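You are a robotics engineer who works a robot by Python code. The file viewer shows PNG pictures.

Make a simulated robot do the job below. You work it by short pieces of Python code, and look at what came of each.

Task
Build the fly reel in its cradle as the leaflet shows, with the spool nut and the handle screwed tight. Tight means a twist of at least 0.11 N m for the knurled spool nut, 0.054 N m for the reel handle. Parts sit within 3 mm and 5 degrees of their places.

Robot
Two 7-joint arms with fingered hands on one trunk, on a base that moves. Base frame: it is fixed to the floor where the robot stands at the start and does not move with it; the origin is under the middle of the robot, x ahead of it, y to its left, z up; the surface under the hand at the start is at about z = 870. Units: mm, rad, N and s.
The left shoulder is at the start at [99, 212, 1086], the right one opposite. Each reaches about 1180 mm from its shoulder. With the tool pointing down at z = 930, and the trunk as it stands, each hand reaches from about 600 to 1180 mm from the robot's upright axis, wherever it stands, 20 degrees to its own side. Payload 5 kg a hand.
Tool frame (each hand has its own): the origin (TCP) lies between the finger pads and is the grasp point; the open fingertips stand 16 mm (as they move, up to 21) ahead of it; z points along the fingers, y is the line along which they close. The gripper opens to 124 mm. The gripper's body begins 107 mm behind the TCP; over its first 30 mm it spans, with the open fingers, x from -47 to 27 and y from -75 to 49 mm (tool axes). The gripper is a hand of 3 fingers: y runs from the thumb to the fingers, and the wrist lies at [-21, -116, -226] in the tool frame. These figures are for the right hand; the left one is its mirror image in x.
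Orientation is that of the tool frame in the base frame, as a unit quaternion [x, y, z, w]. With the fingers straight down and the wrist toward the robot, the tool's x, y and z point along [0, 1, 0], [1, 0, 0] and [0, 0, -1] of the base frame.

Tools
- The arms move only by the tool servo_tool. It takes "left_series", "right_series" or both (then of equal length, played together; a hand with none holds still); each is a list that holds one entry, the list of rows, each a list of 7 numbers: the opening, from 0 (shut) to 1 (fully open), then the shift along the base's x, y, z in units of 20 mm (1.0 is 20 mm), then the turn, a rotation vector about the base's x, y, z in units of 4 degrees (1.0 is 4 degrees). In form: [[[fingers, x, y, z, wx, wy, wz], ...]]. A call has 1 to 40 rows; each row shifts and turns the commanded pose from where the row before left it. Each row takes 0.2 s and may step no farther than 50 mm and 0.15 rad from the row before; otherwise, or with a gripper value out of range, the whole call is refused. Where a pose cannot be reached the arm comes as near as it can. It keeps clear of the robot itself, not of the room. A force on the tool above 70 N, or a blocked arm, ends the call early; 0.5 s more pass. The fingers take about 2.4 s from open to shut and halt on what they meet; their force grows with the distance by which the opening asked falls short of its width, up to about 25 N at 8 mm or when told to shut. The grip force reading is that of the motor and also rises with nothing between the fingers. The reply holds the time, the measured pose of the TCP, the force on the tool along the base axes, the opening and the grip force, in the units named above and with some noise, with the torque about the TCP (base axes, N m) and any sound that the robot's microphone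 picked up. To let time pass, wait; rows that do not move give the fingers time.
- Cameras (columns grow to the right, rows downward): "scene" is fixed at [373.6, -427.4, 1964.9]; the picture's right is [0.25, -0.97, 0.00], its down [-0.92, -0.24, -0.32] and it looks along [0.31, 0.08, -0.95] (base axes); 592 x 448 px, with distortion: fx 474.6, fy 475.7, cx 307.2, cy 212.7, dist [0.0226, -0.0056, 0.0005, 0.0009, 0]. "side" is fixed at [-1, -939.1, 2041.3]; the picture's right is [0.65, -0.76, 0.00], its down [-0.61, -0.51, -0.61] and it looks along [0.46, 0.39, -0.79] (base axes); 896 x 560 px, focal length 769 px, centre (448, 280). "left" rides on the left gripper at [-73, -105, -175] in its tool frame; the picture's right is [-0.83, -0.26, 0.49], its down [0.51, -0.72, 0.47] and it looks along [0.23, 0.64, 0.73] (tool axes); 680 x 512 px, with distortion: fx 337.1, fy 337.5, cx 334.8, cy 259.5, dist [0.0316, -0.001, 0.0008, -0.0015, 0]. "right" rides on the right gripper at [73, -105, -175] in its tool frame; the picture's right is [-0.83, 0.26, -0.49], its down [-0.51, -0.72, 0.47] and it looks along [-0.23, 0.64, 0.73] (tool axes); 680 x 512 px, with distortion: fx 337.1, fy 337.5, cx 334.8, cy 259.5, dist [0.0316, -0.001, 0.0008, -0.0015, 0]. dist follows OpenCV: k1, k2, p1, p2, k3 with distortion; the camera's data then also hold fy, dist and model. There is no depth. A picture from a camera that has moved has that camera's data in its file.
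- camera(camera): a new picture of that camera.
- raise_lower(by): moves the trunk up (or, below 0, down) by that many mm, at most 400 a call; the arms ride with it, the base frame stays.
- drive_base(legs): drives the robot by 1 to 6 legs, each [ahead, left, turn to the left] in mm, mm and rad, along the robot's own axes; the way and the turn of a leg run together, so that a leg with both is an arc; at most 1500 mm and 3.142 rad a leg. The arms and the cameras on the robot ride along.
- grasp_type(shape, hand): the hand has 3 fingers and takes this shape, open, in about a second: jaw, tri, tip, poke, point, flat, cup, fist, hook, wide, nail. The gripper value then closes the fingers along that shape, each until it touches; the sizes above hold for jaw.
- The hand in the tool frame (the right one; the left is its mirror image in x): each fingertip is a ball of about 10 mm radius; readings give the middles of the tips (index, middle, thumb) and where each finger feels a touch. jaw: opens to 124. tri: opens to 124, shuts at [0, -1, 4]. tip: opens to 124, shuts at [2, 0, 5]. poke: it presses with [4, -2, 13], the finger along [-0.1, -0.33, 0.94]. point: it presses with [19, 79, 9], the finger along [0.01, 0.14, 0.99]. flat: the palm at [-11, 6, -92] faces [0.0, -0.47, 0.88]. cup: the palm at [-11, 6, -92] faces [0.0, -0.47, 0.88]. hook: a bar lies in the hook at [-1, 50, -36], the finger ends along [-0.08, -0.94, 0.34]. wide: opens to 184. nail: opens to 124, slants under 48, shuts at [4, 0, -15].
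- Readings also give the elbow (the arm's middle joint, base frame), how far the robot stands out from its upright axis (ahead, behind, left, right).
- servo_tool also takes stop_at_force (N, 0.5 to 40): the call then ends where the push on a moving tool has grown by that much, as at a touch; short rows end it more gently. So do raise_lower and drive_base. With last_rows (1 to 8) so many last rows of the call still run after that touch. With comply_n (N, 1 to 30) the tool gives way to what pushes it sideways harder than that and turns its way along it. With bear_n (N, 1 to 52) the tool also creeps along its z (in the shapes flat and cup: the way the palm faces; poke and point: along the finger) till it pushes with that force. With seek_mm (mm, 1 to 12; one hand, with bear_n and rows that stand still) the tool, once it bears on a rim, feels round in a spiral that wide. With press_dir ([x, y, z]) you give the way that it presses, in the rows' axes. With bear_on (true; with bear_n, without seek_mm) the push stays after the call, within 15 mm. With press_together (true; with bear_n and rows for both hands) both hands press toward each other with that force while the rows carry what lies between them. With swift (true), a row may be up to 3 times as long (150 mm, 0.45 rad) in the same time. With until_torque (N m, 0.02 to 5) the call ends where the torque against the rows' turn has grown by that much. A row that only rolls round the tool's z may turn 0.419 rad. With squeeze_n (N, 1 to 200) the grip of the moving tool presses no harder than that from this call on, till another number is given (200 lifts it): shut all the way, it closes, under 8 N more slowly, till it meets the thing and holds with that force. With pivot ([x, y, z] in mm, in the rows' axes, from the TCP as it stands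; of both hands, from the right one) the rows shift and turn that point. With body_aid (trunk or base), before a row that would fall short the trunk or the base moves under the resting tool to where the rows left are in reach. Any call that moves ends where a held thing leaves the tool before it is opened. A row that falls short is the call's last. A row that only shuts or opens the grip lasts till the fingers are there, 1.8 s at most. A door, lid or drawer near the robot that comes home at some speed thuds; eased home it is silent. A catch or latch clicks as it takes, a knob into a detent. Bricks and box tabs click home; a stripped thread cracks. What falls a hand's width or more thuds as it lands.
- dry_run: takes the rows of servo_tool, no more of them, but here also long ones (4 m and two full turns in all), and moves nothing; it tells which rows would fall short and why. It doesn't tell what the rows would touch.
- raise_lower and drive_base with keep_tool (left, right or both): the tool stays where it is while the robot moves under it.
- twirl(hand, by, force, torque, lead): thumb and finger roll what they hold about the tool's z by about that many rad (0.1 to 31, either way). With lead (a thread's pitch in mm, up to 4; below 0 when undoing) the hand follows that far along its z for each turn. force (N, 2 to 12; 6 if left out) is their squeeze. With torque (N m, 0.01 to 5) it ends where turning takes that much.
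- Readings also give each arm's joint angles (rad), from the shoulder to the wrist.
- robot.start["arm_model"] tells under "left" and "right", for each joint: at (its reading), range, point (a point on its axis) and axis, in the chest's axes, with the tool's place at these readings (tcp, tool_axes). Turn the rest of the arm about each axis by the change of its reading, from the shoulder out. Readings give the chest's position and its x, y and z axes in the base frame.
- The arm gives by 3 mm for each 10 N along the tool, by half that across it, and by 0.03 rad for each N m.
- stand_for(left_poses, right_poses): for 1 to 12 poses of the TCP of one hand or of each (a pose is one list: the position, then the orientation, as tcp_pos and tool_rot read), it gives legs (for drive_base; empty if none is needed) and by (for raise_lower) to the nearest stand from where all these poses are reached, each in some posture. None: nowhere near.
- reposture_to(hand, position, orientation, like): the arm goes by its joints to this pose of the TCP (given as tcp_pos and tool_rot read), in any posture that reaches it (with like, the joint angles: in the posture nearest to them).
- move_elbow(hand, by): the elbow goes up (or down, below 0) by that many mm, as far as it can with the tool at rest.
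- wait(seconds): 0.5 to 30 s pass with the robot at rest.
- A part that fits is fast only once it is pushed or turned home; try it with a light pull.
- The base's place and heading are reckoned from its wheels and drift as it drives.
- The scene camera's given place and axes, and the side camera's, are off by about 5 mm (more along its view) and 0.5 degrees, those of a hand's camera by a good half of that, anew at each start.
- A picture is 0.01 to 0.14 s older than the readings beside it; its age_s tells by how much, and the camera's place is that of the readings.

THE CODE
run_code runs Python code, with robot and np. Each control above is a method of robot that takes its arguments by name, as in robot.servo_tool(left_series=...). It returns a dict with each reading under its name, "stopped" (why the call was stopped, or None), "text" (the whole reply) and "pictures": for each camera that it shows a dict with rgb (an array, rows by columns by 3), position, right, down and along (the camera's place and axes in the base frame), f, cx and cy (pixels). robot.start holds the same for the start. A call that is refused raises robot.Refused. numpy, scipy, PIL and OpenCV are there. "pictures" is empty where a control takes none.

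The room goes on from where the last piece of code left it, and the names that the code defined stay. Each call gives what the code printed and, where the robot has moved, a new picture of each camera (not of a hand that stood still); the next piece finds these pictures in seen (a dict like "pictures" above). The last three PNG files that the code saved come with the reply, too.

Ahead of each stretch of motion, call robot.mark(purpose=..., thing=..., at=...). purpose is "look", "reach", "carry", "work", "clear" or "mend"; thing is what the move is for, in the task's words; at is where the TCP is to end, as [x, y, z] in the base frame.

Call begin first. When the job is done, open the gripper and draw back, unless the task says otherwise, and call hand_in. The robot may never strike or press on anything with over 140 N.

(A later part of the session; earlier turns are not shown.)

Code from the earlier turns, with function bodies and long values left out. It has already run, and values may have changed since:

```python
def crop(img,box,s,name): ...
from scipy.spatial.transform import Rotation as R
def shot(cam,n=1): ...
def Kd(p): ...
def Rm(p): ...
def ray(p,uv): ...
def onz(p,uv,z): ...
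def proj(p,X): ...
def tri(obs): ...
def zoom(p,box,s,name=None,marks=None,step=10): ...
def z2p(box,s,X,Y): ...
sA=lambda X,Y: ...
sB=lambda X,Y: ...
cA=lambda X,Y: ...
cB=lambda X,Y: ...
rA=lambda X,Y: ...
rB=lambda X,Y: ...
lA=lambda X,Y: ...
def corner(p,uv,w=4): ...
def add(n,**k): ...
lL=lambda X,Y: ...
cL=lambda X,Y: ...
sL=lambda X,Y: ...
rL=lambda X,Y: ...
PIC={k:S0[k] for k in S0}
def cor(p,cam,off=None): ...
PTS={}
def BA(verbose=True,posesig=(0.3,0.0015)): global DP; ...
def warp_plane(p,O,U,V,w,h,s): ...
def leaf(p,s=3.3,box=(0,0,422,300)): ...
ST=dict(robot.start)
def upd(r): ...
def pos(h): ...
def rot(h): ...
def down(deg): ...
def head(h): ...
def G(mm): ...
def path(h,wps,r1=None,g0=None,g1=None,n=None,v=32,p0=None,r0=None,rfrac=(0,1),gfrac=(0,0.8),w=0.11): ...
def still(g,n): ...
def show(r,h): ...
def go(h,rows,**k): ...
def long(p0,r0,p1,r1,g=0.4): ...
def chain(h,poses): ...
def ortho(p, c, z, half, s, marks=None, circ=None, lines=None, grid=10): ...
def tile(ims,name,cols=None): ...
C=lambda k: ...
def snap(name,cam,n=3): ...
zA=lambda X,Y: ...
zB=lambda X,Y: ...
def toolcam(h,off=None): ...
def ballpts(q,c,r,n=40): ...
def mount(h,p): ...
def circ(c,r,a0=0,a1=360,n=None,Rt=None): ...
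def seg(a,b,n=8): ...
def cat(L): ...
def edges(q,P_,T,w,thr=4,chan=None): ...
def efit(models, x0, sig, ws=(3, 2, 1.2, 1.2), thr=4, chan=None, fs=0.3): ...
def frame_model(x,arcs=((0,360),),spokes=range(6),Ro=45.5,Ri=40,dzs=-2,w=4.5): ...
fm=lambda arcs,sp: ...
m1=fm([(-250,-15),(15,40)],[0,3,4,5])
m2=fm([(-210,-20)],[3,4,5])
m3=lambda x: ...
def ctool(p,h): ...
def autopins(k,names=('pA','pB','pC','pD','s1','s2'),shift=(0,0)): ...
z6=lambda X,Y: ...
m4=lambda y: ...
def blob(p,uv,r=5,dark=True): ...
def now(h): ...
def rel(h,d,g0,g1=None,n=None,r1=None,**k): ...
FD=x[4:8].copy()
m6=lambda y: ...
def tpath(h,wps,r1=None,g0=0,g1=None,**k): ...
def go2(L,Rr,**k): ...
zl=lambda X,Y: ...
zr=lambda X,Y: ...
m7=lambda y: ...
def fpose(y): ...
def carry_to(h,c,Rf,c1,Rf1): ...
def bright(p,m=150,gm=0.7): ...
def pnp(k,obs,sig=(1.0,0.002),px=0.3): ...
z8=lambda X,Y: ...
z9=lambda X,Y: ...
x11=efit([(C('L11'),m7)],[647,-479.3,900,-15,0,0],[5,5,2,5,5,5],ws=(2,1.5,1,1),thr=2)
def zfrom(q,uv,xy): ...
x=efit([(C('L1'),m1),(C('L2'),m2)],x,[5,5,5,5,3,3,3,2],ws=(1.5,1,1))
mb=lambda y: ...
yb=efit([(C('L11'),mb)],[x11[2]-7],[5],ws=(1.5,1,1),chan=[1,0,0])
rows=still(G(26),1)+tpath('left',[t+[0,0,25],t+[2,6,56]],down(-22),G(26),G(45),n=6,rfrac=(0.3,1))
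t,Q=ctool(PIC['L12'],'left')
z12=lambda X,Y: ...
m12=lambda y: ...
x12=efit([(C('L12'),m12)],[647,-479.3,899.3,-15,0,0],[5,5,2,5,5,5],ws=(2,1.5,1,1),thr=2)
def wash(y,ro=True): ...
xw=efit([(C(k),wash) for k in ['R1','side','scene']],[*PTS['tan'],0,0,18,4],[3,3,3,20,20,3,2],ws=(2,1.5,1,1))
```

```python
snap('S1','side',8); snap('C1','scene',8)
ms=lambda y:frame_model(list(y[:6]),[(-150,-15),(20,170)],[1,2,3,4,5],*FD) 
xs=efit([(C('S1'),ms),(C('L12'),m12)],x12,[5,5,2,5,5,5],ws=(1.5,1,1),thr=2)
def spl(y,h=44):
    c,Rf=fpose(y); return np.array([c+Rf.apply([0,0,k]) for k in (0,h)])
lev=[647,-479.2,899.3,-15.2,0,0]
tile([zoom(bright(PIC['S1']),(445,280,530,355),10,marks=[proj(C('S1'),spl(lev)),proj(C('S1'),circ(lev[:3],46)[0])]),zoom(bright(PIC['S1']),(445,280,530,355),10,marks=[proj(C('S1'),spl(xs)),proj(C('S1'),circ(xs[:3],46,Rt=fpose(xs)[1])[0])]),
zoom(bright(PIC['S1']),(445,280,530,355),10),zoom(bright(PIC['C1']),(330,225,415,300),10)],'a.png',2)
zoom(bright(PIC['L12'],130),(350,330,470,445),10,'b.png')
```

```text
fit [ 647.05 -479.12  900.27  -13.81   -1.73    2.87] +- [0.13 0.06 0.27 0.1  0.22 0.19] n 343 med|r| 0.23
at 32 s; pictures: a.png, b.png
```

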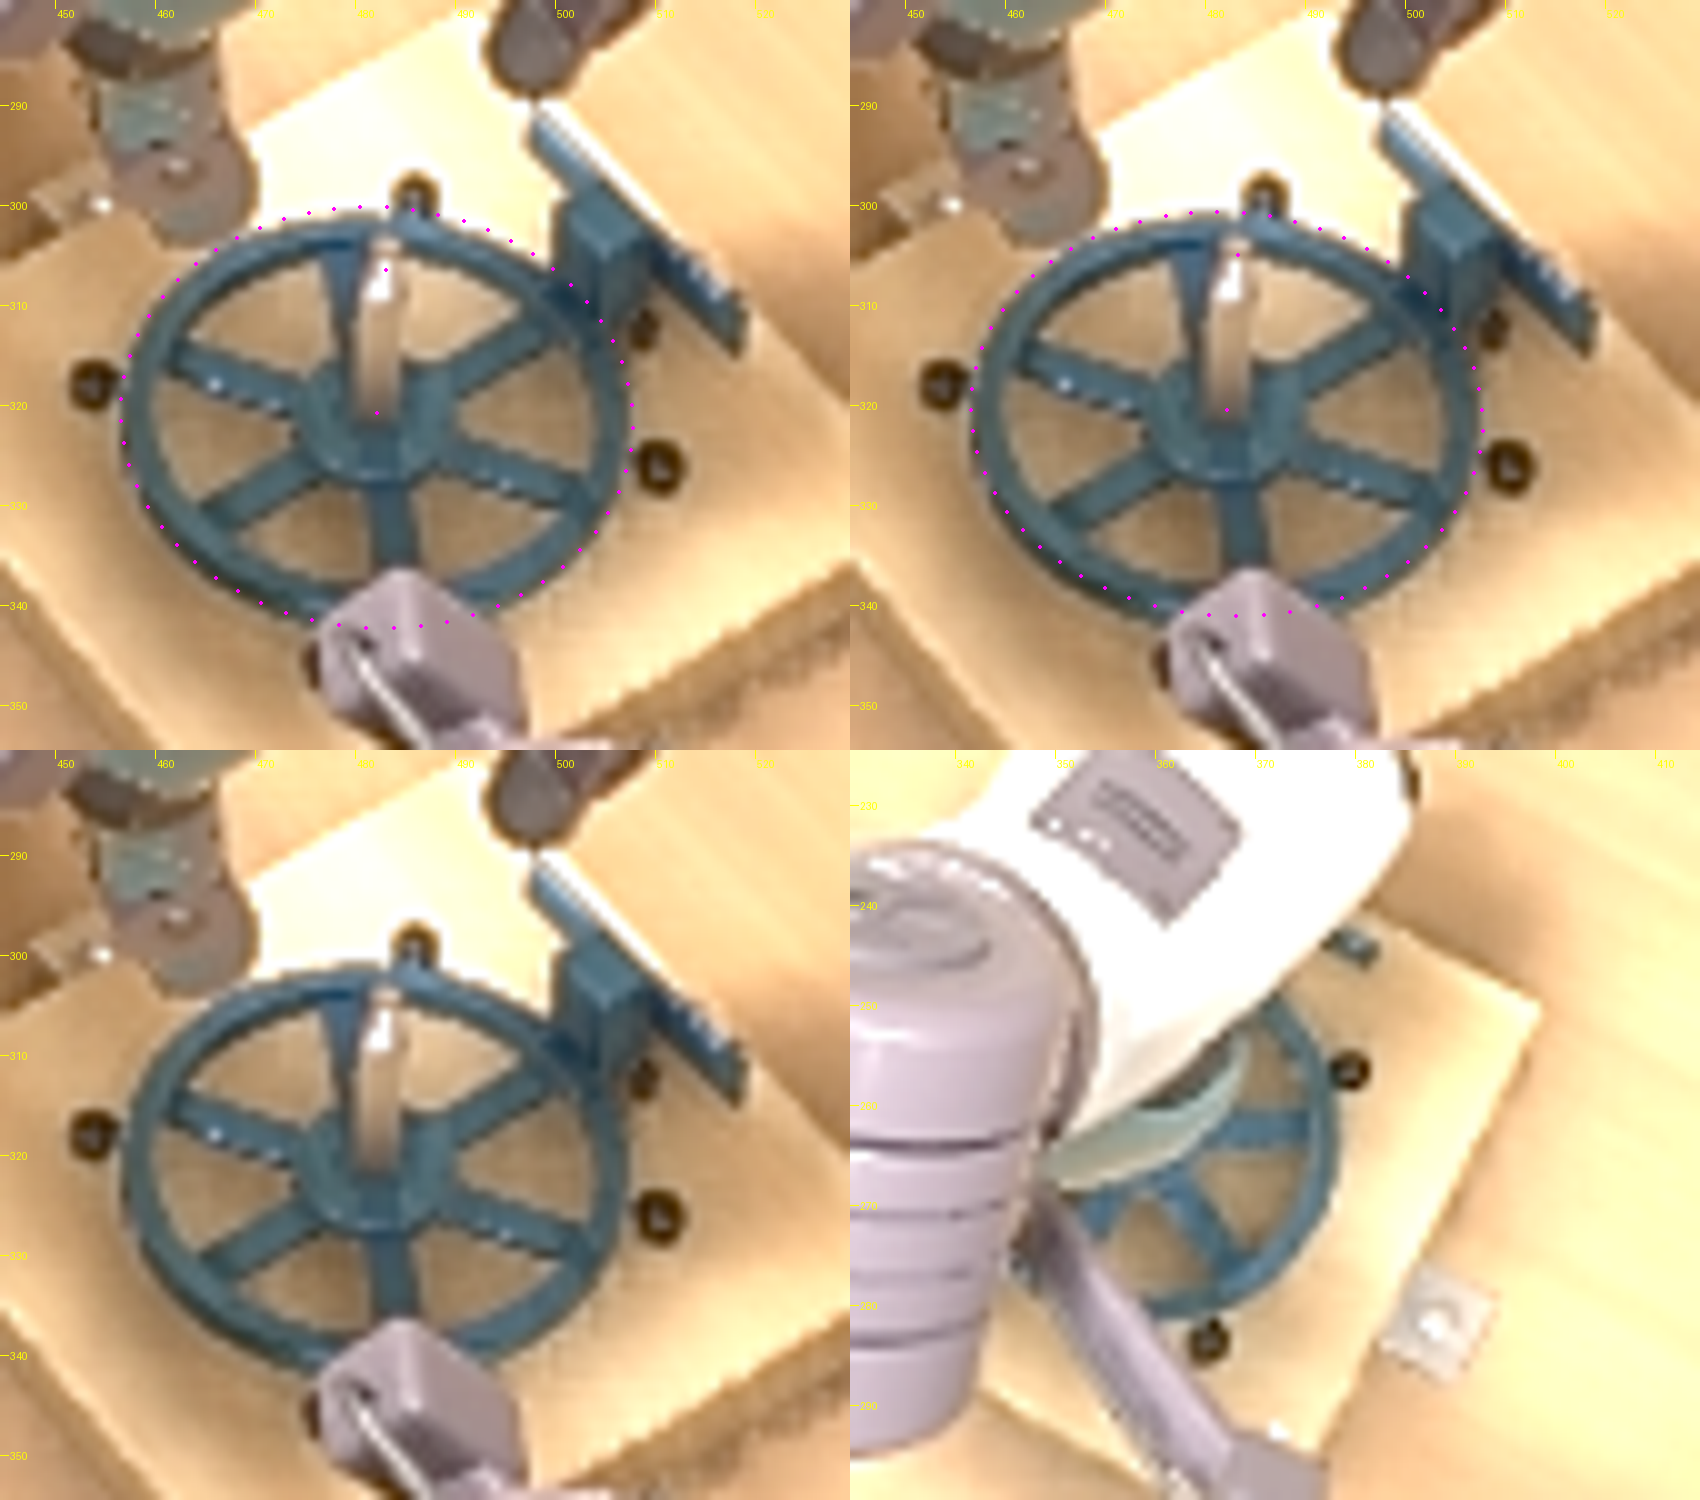

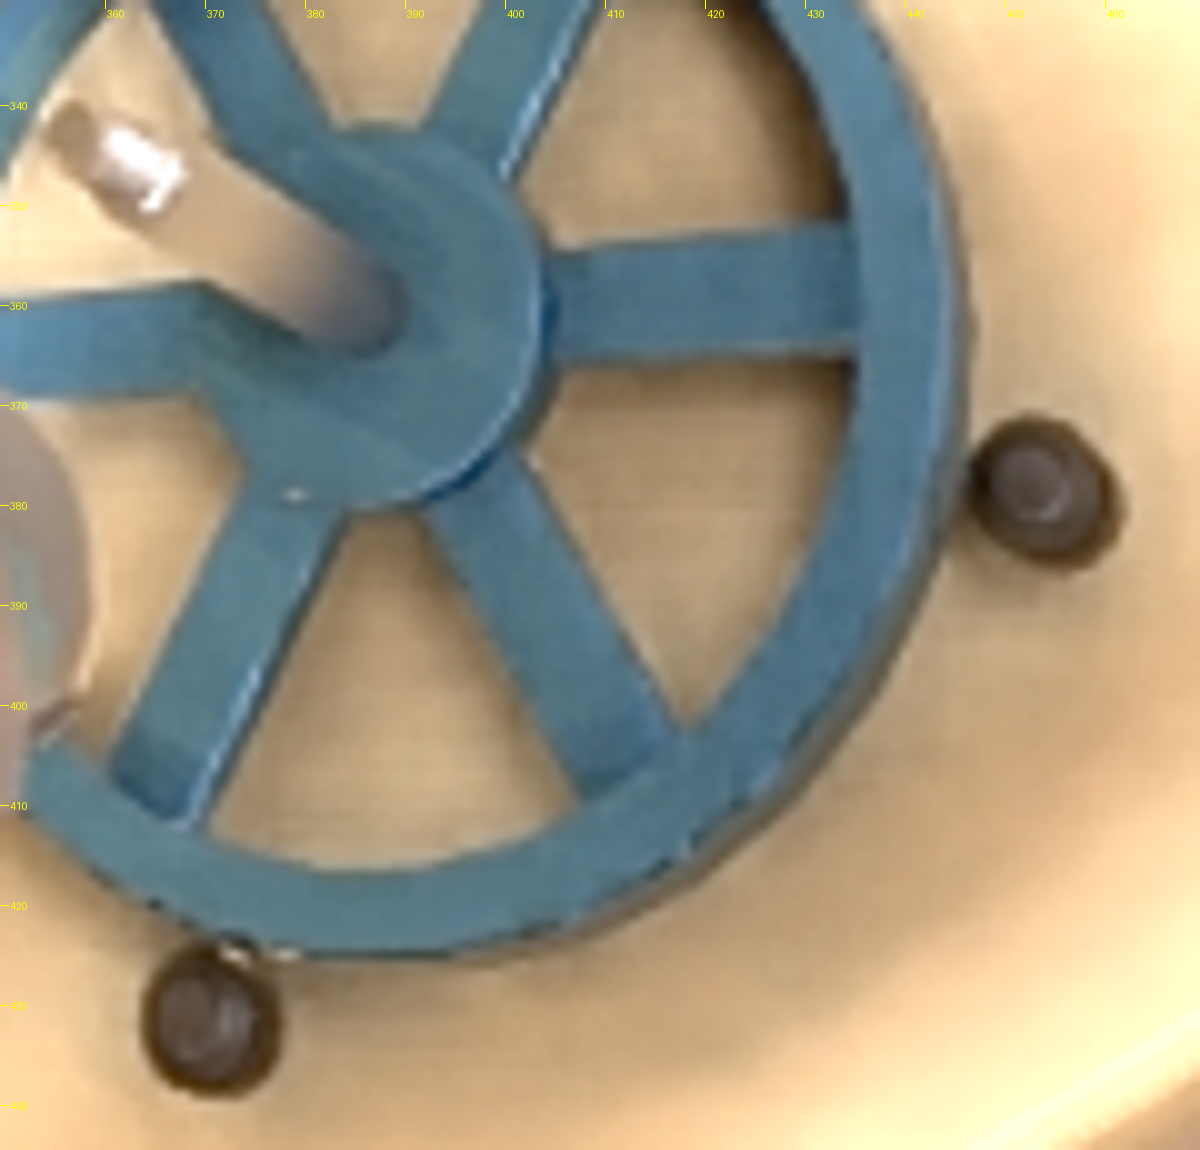

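```python
robot.mark(purpose='work',thing='reel frame',at=[612.5,-499,914])
r=go('left',tpath('left',[[620,-494,966],[612.8,-498.6,926]],down(-60),G(45),0,n=9,gfrac=(0,0.6),rfrac=(0,0.8)))
snap('L13','left'); t,Q=ctool(PIC['L13'],'left'); print(t)
zoom(bright(PIC['L13']),(230,220,450,440),5,'a.png',marks=[proj(C('L13'),PTS[n]) for n in ['pA','pB','pC','pD','s1','s2','cBR','tabR']])
```

```text
stopped: None | t 34.5
left [ 611.6 -498.6  925.3] head -60.09 tilt [-0.25  0.05] F [0.3, 0.3, -0.5] M [0.02, -0.01, 0.0] gap 0.0 gf 14.6 tips [[-4.3, 2.9, 5.3], [13.2, -4.8, -60.3], [-0.7, -9.9, 4.2]]
  > left joints allow a turn about the tool's z of: [1.047, -0.698]
[ 612.13 -498.14  926.  ]
at 35 s; pictures: scene, left, side, a.png
```

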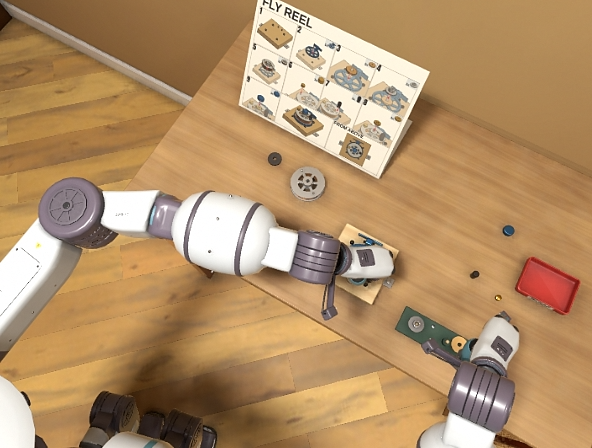

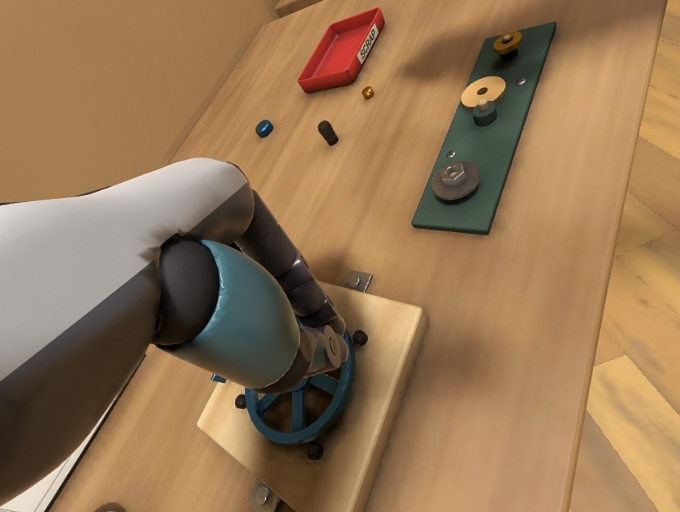

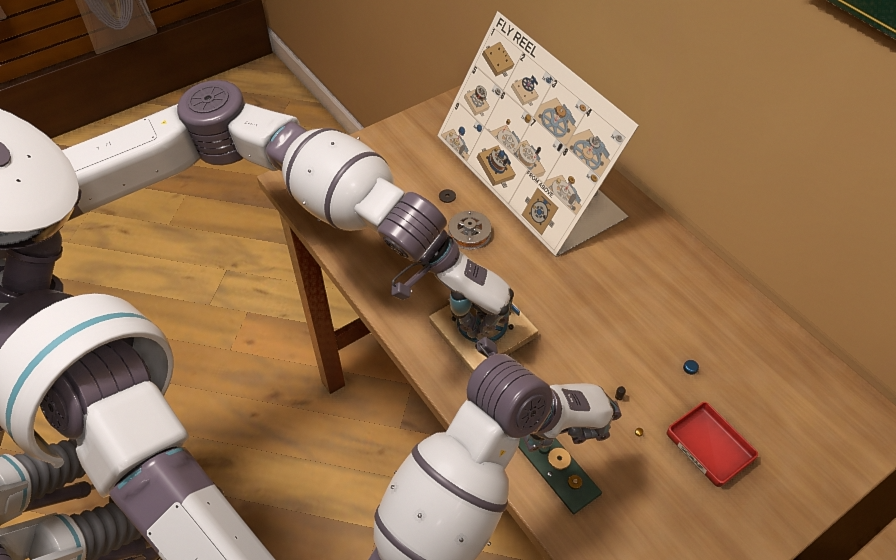

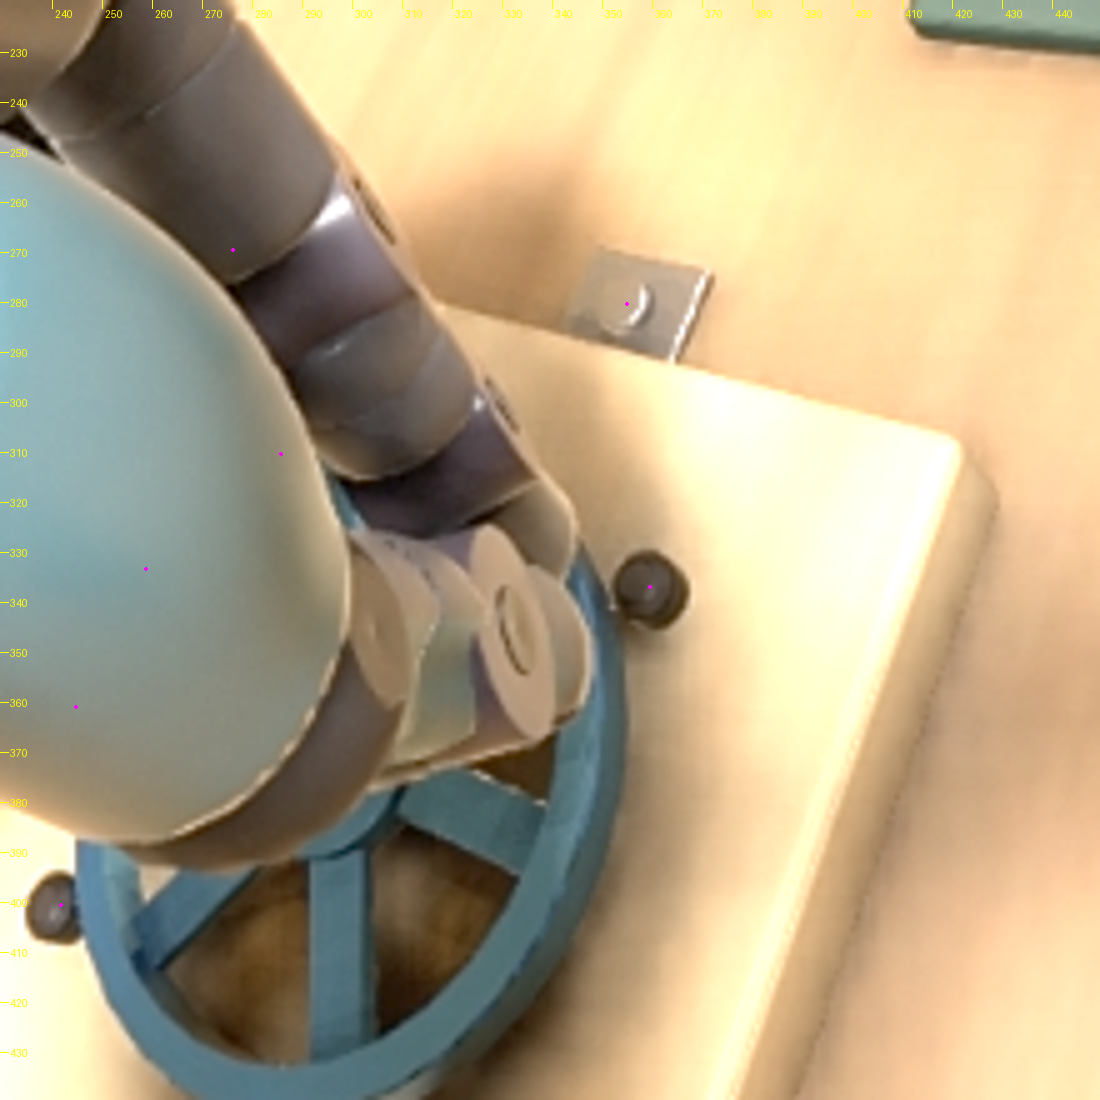

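```python
r=go('left',[[0,0,0,-3/20,0,0,0]]*2+[[0,0,0,-2/20,0,0,0]]*3,stop_at_force=3)
r=go('left',still(0,8),bear_n=10)
snap('L14','left'); t,Q=ctool(PIC['L14'],'left'); print(t)
zoom(bright(PIC['L14']),(220,250,440,470),5,'a.png',marks=[proj(C('L14'),PTS[n]) for n in ['pA','pC','pD','tabR']])
```

```text
stopped: stopped in row 5 (left hand): the force on the tool changed by as much as was asked; the commanded pose now lies on the row's line, as far along as the tool got | t 37.5
left [ 612.  -498.8  916.3] head -60.09 tilt [-0.25  0.05] F [0.4, -1.1, 1.2] M [0.0, 0.02, -0.01] gap 0.0 gf 14.7 tips [[-3.7, 6.0, 5.6], [12.5, -5.0, -62.2], [1.6, -10.5, 4.4]]
  > left joints allow a turn about the tool's z of: [1.047, -0.698]
  > stopped in row 5 (left hand): the force on the tool changed by as much as was asked; the commanded pose now lies on the row's line, as far along as the tool got
stopped: None | t 39.6
left [ 611.7 -499.2  915.9] head -60.09 tilt [-0.25  0.05] F [0.1, 0.4, 9.3] M [0.09, 0.11, 0.0] gap 0.0 gf 15.0 tips [[-3.7, 6.0, 5.6], [12.5, -4.8, -57.1], [1.9, -10.6, 4.1]]
  > left_mean force: [-0.87, 0.68, 9.04]
  > left_touch: [-, -, [-1.4, -10.3, 13.1]]
  > right_mean force: [0.05, 0.19, -0.06]
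  > left joints allow a turn about the tool's z of: [1.047, -0.698]
[ 612.76 -498.6   916.16]
at 40 s; pictures: scene, left, side, a.png
```

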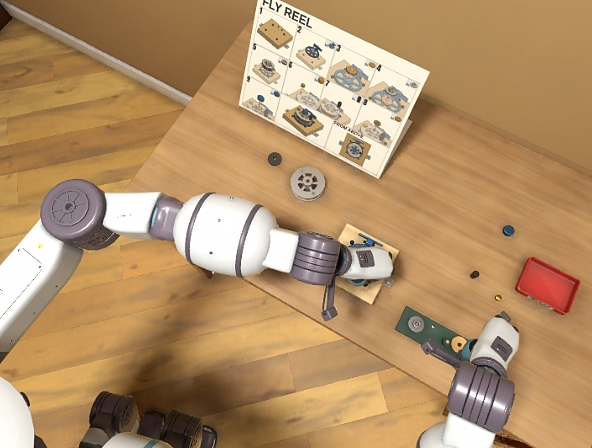

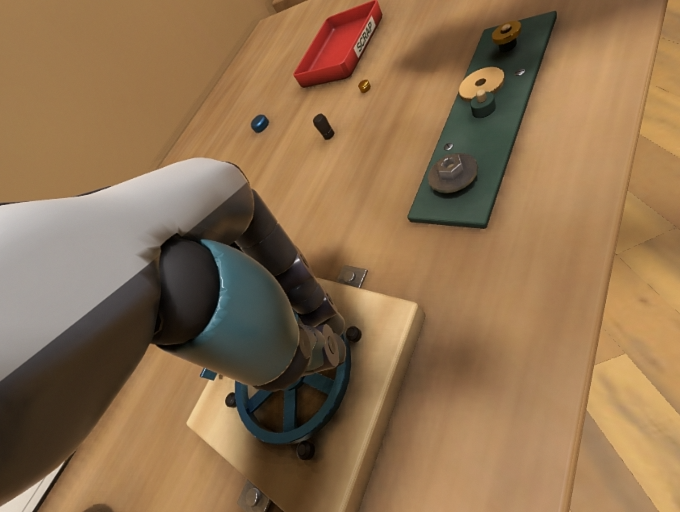

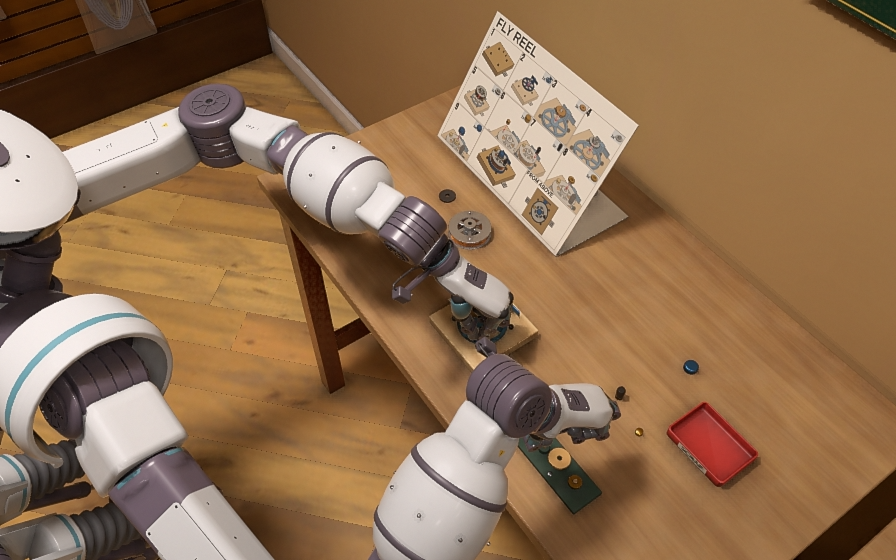

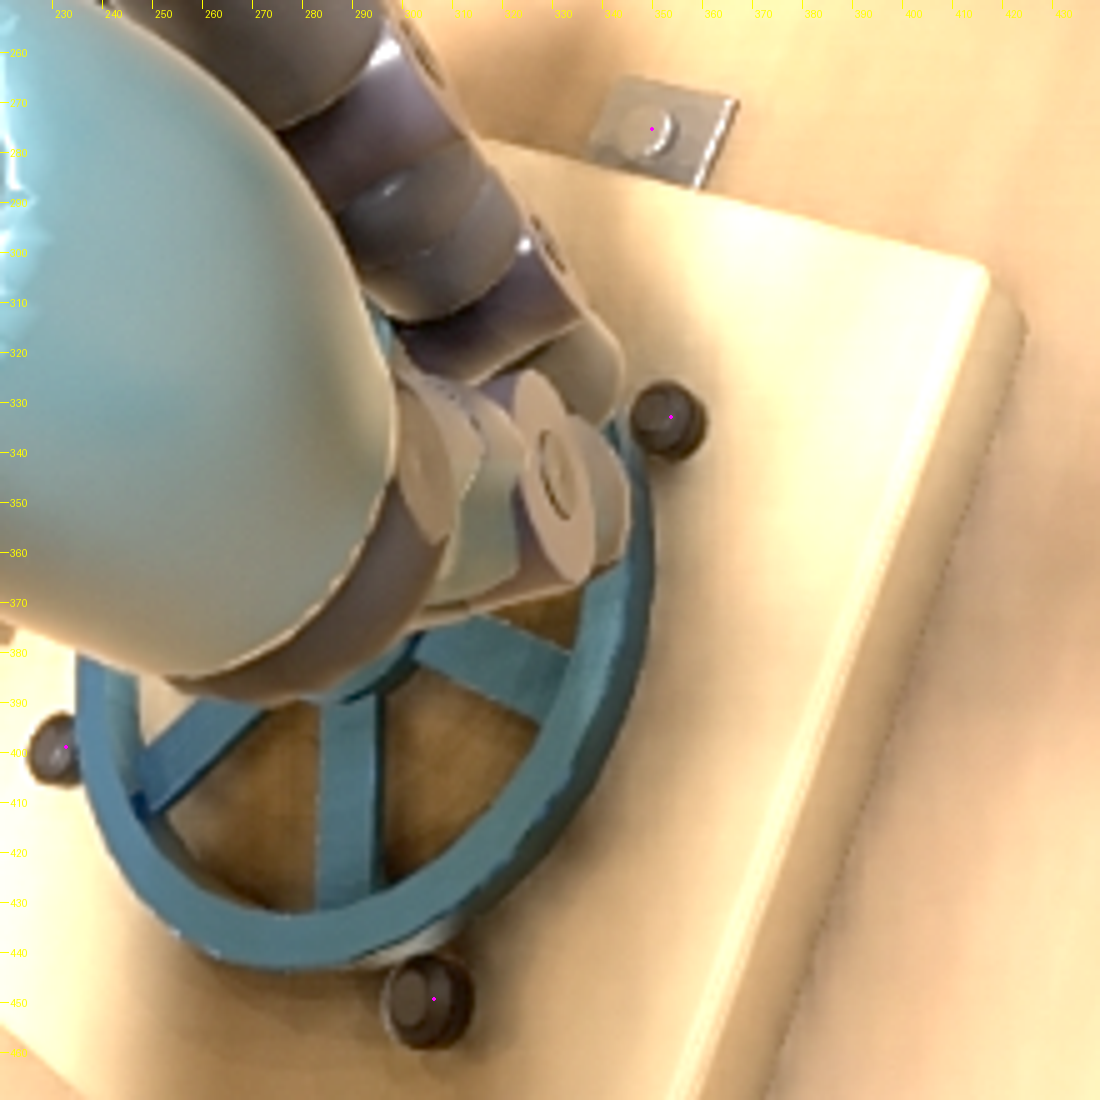

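```python
z13=lambda X,Y:z2p((230,220),5,X,Y); z14=lambda X,Y:z2p((220,250),5,X,Y)
for k,zz,o in [('L13',z13,dict(pD=(651,590),tabR=(627,306))),('L14',z14,dict(pD=(668,421),pC=(429,1002),tabR=(651,131)))]:
    for n,v in o.items(): add(n,**{k:zz(*v)})
add('pC',L13=(315,450.8))
add('cap',L13=blob(PIC['L13'],(264,128),12),L14=blob(PIC['L14'],(260,123),12))
add('tan',L13=blob(PIC['L13'],(483,90.5),4),L14=blob(PIC['L14'],(481,82),4))
BA(verbose=['pA','pB','pC','pD','cBL','tan','peg2','cap','tabR'],posesig=(1.0,0.0015))
m14=lambda y:frame_model(list(y[:6]),[(40,215)],[2,3],*FD) 
for k in ['L13','L14']:
    x14=efit([(C(k),m14)],xs,[5,5,2,5,5,5],ws=(2,1.5,1,1),thr=2)
tile([zoom(bright(PIC['L14']),(220,320,370,470),6,marks=[proj(C('L14'),m14(x14)[0])]),zoom(bright(PIC['L14']),(220,320,370,470),6,marks=[proj(C('L14'),m14(lev)[0])])],'a.png')
zoom(PIC['L13'],(400,10,570,240),6,'b.png')
```

```text
side rms 0.2 []
scene rms 0.25 [('spin', array([-0.4, -1.5]))]
right rms 0.2 []
L1 rms 0.2 []
L2 rms 0.18 []
L4 rms 0.04 []
L12 rms 0.46 [('cFL', array([-1. , -0.1])), ('cFR', array([ 0.5, -1.6]))]
L7 rms 0.38 []
L14 rms 0.16 []
L13 rms 0.17 []
left rms 0.12 []
R1 rms 0.12 []
scene [ 1.41 -2.3  -8.4 ] [ 0.36 -0.08  0.12] +- [2.58 2.99 2.55] [0.15 0.13 0.09]
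side [-1.12 -1.43  5.37] [0.21 0.32 0.29] +- [2.72 2.71 2.91] [0.11 0.11 0.1 ]
left [ 5.04 -0.7   2.7 ] [0.08 0.31 0.02] +- [1.41 1.3  1.83] [0.1  0.1  0.08]
right [ 1.13 -2.07  1.33] [ 0.04  0.13 -0.1 ] +- [1.42 1.45 1.94] [0.12 0.13 0.11]
pA [ 691.67 -453.15  895.47] [0.86 0.86 2.42]
pB [ 672.57 -523.79  895.55] [0.91 0.9  2.45]
pC [ 621.05 -434.04  895.34] [0.85 0.84 2.41]
pD [ 602.04 -504.48  895.49] [0.88 0.89 2.43]
cBL [ 736.03 -431.29  891.78] [1.04 1.04 2.46]
tan [ 525.77 -733.17  883.64] [1.07 1.18 2.5 ]
peg2 [ 523.72 -703.7   896.66] [1.09 1.14 2.63]
cap [ 818.84 -810.97  875.91] [1.48 1.47 2.68]
tabR [ 625.4  -558.03  874.99] [1.14 1.03 2.72]
fit [ 648.9  -479.67  899.66  -13.77   -1.61    2.72] +- [0.68 0.06 0.97 0.34 0.45 0.33] n 90 med|r| 0.19
fit [ 646.55 -479.47  900.27  -14.81    0.13    0.79] +- [0.52 0.06 0.71 0.23 0.42 0.29] n 90 med|r| 0.17
at 40 s; pictures: a.png, b.png
```

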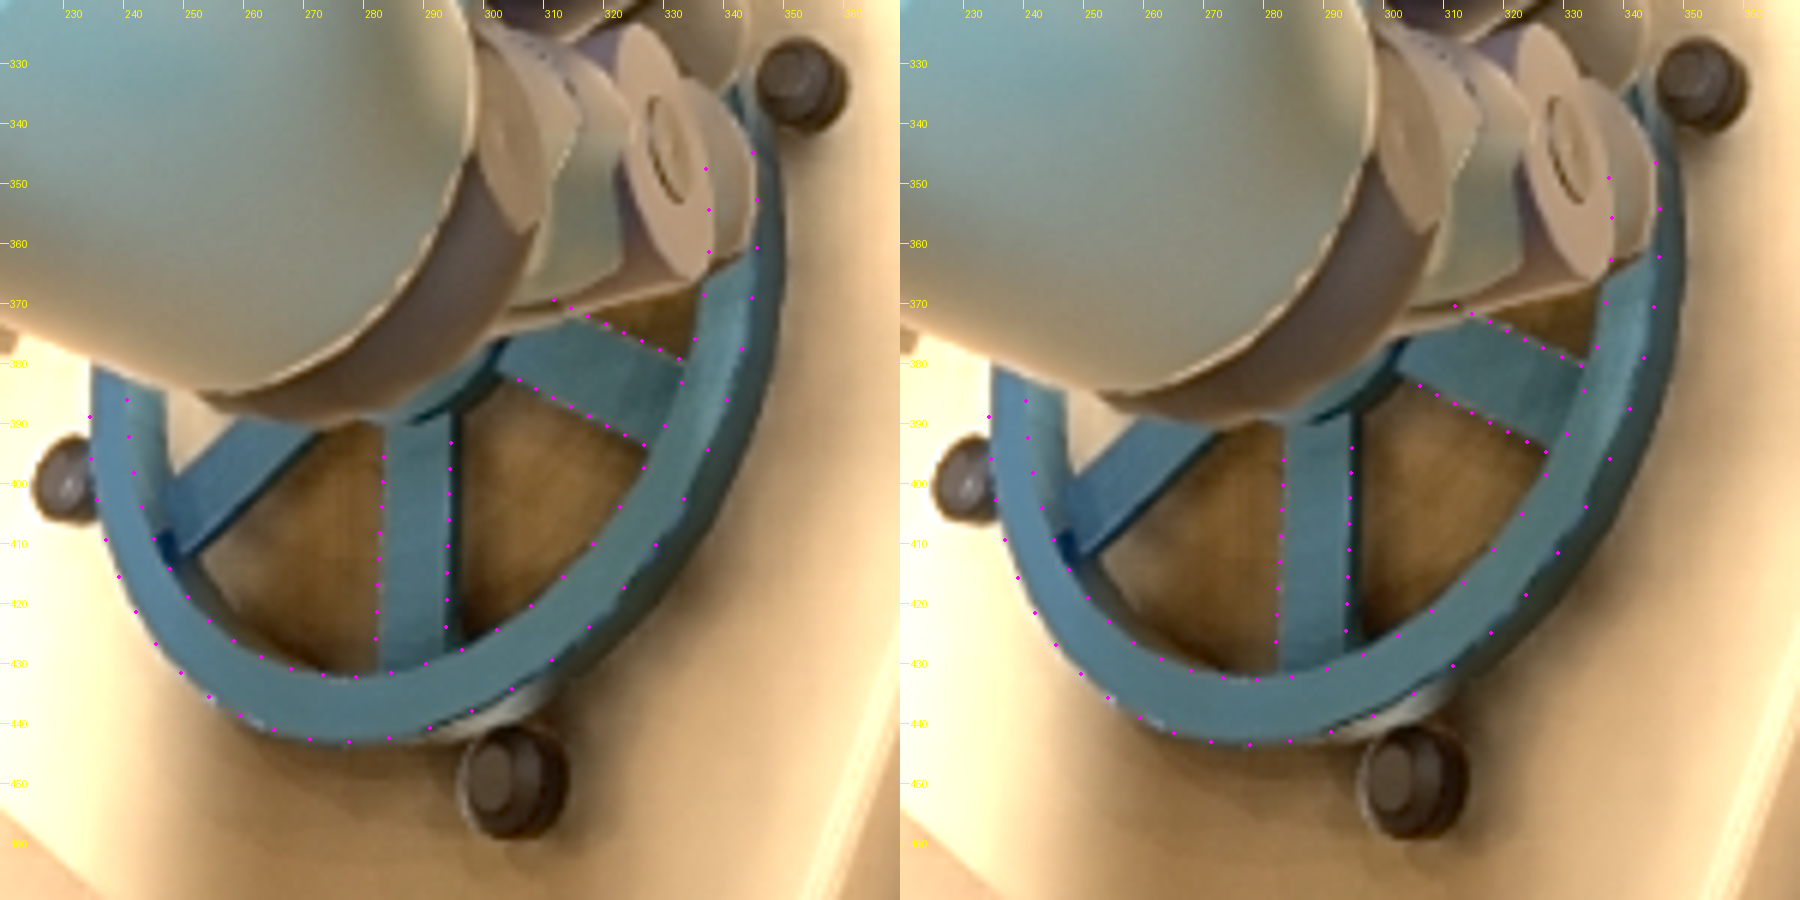

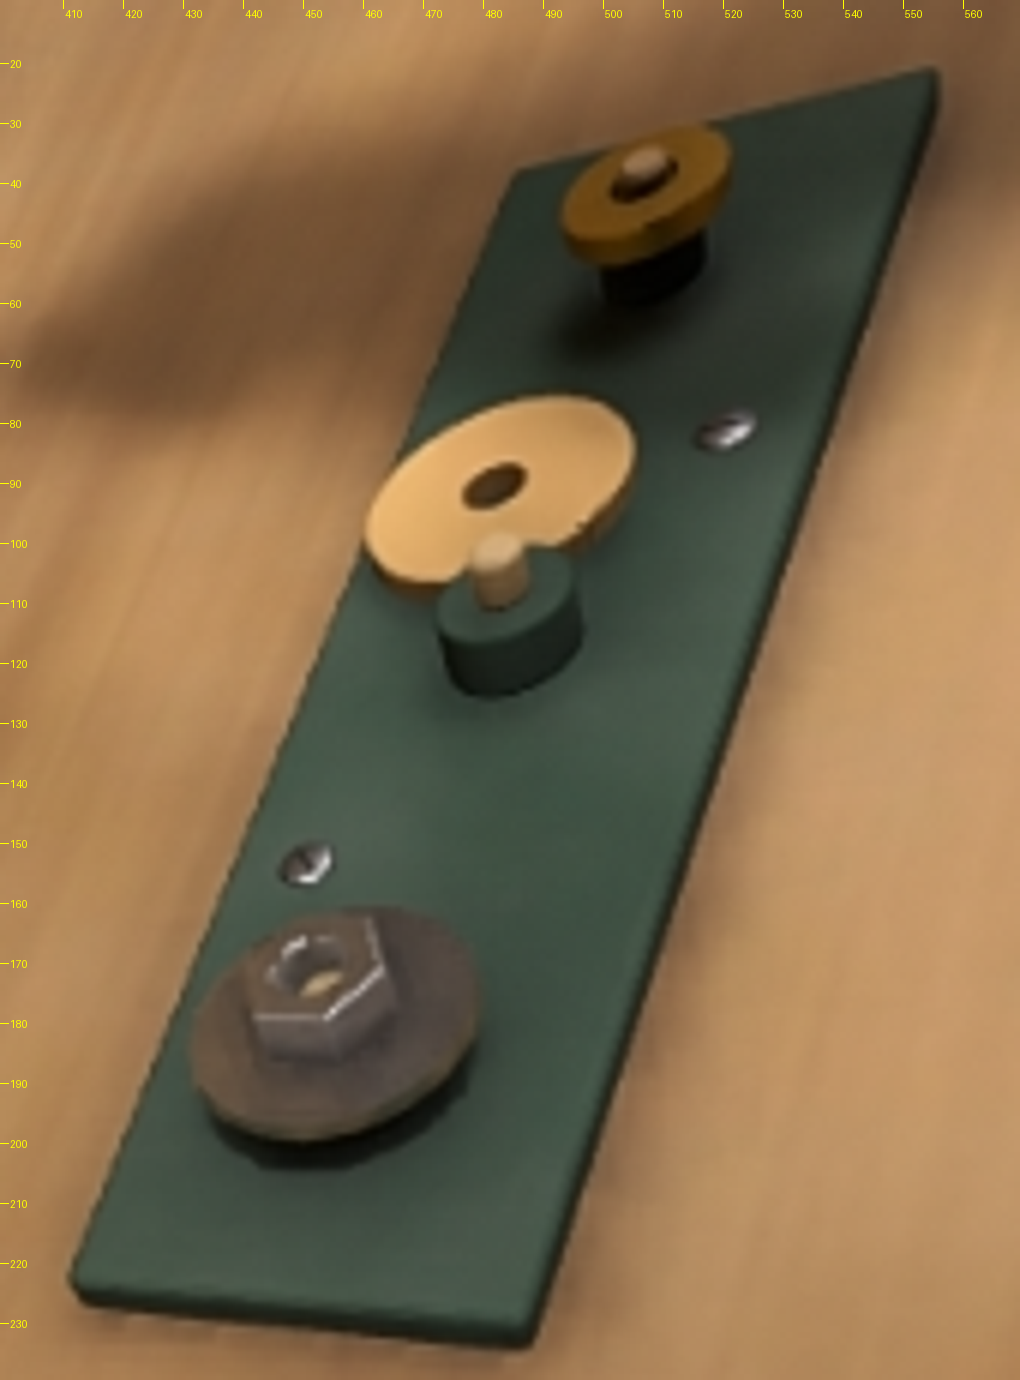

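```python
N=20
L=tpath('left',[[612,-497,950],[630,-470,992],[750,-365,995],[816,-313,955]],down(-105),0,G(110),n=N,rfrac=(0.15,0.95),gfrac=(0.25,0.95))
Rr=still(G(52),N-7)+tpath('right',[[524.1,-736.4,897]],down(-40),G(52),G(46),n=7)
d=robot.dry_run(left_series=[L],right_series=[Rr]); print(d['text'])
if 'every row' in d['text']:
    robot.mark(purpose='reach',thing='tan drag washer',at=[524.1,-736.4,878])
    r=go2(L,Rr)
    snap('L15','left');snap('R2','right'); print(ctool(PIC['L15'],'left')[0],ctool(PIC['R2'],'right')[0])
    tcr=toolcam('right')
    zoom(PIC['L15'],(290,270,470,450),6,'a.png');zoom(PIC['R2'],(250,240,410,440),6,'b.png',marks=[ballpts(tcr,c,10) for c in ST['right_fingertips'][::2]]+[proj(C('R2'),wash(xw)[0])])
    zoom(PIC['L15'],(340,40,480,180),7,'c.png',marks=[proj(C('L15'),PTS[n]) for n in ['pA','pB','pC','pD','s1','s2','cBL','cFL']])
```

```text
every row is in reach
left fingertips at the last pose, as now bent (base frame): [[810.0, -316.0, 945.0], [829.0, -311.0, 1007.0], [820.0, -303.0, 946.0]]
right fingertips at the last pose, as now bent (base frame): [[554.0, -759.0, 908.0], [513.0, -744.0, 952.0], [498.0, -712.0, 909.0]]
stopped: None | t 46.2
left [ 815.5 -313.2  951.5] head -105.06 tilt [ 0.31 -0.27] F [-0.9, 0.0, -0.8] M [0.0, -0.02, 0.02] gap 67.0 gf 0.1 tips [[0.1, 44.4, 6.2], [12.5, -4.8, -57.1], [0.5, -45.5, 4.8]]
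right [ 525.8 -735.6  895.8] head -39.59 tilt [ 0.05 -0.1 ] F [-0.3, -0.2, 0.2] M [0.0, 0.03, 0.0] gap 45.6 gf 0.1 tips [[2.9, 32.8, -14.1], [-12.3, -4.3, -56.7], [2.6, -34.2, -15.9]]
  > left joints allow a turn about the tool's z of: [0.349, -2.793]
  > right joints allow a turn about the tool's z of: [1.222, -3.491]
[ 815.37 -313.67  951.78] [ 524.33 -736.1   896.57]
at 46 s; pictures: scene, right, left, side, a.png, b.png, c.png
```

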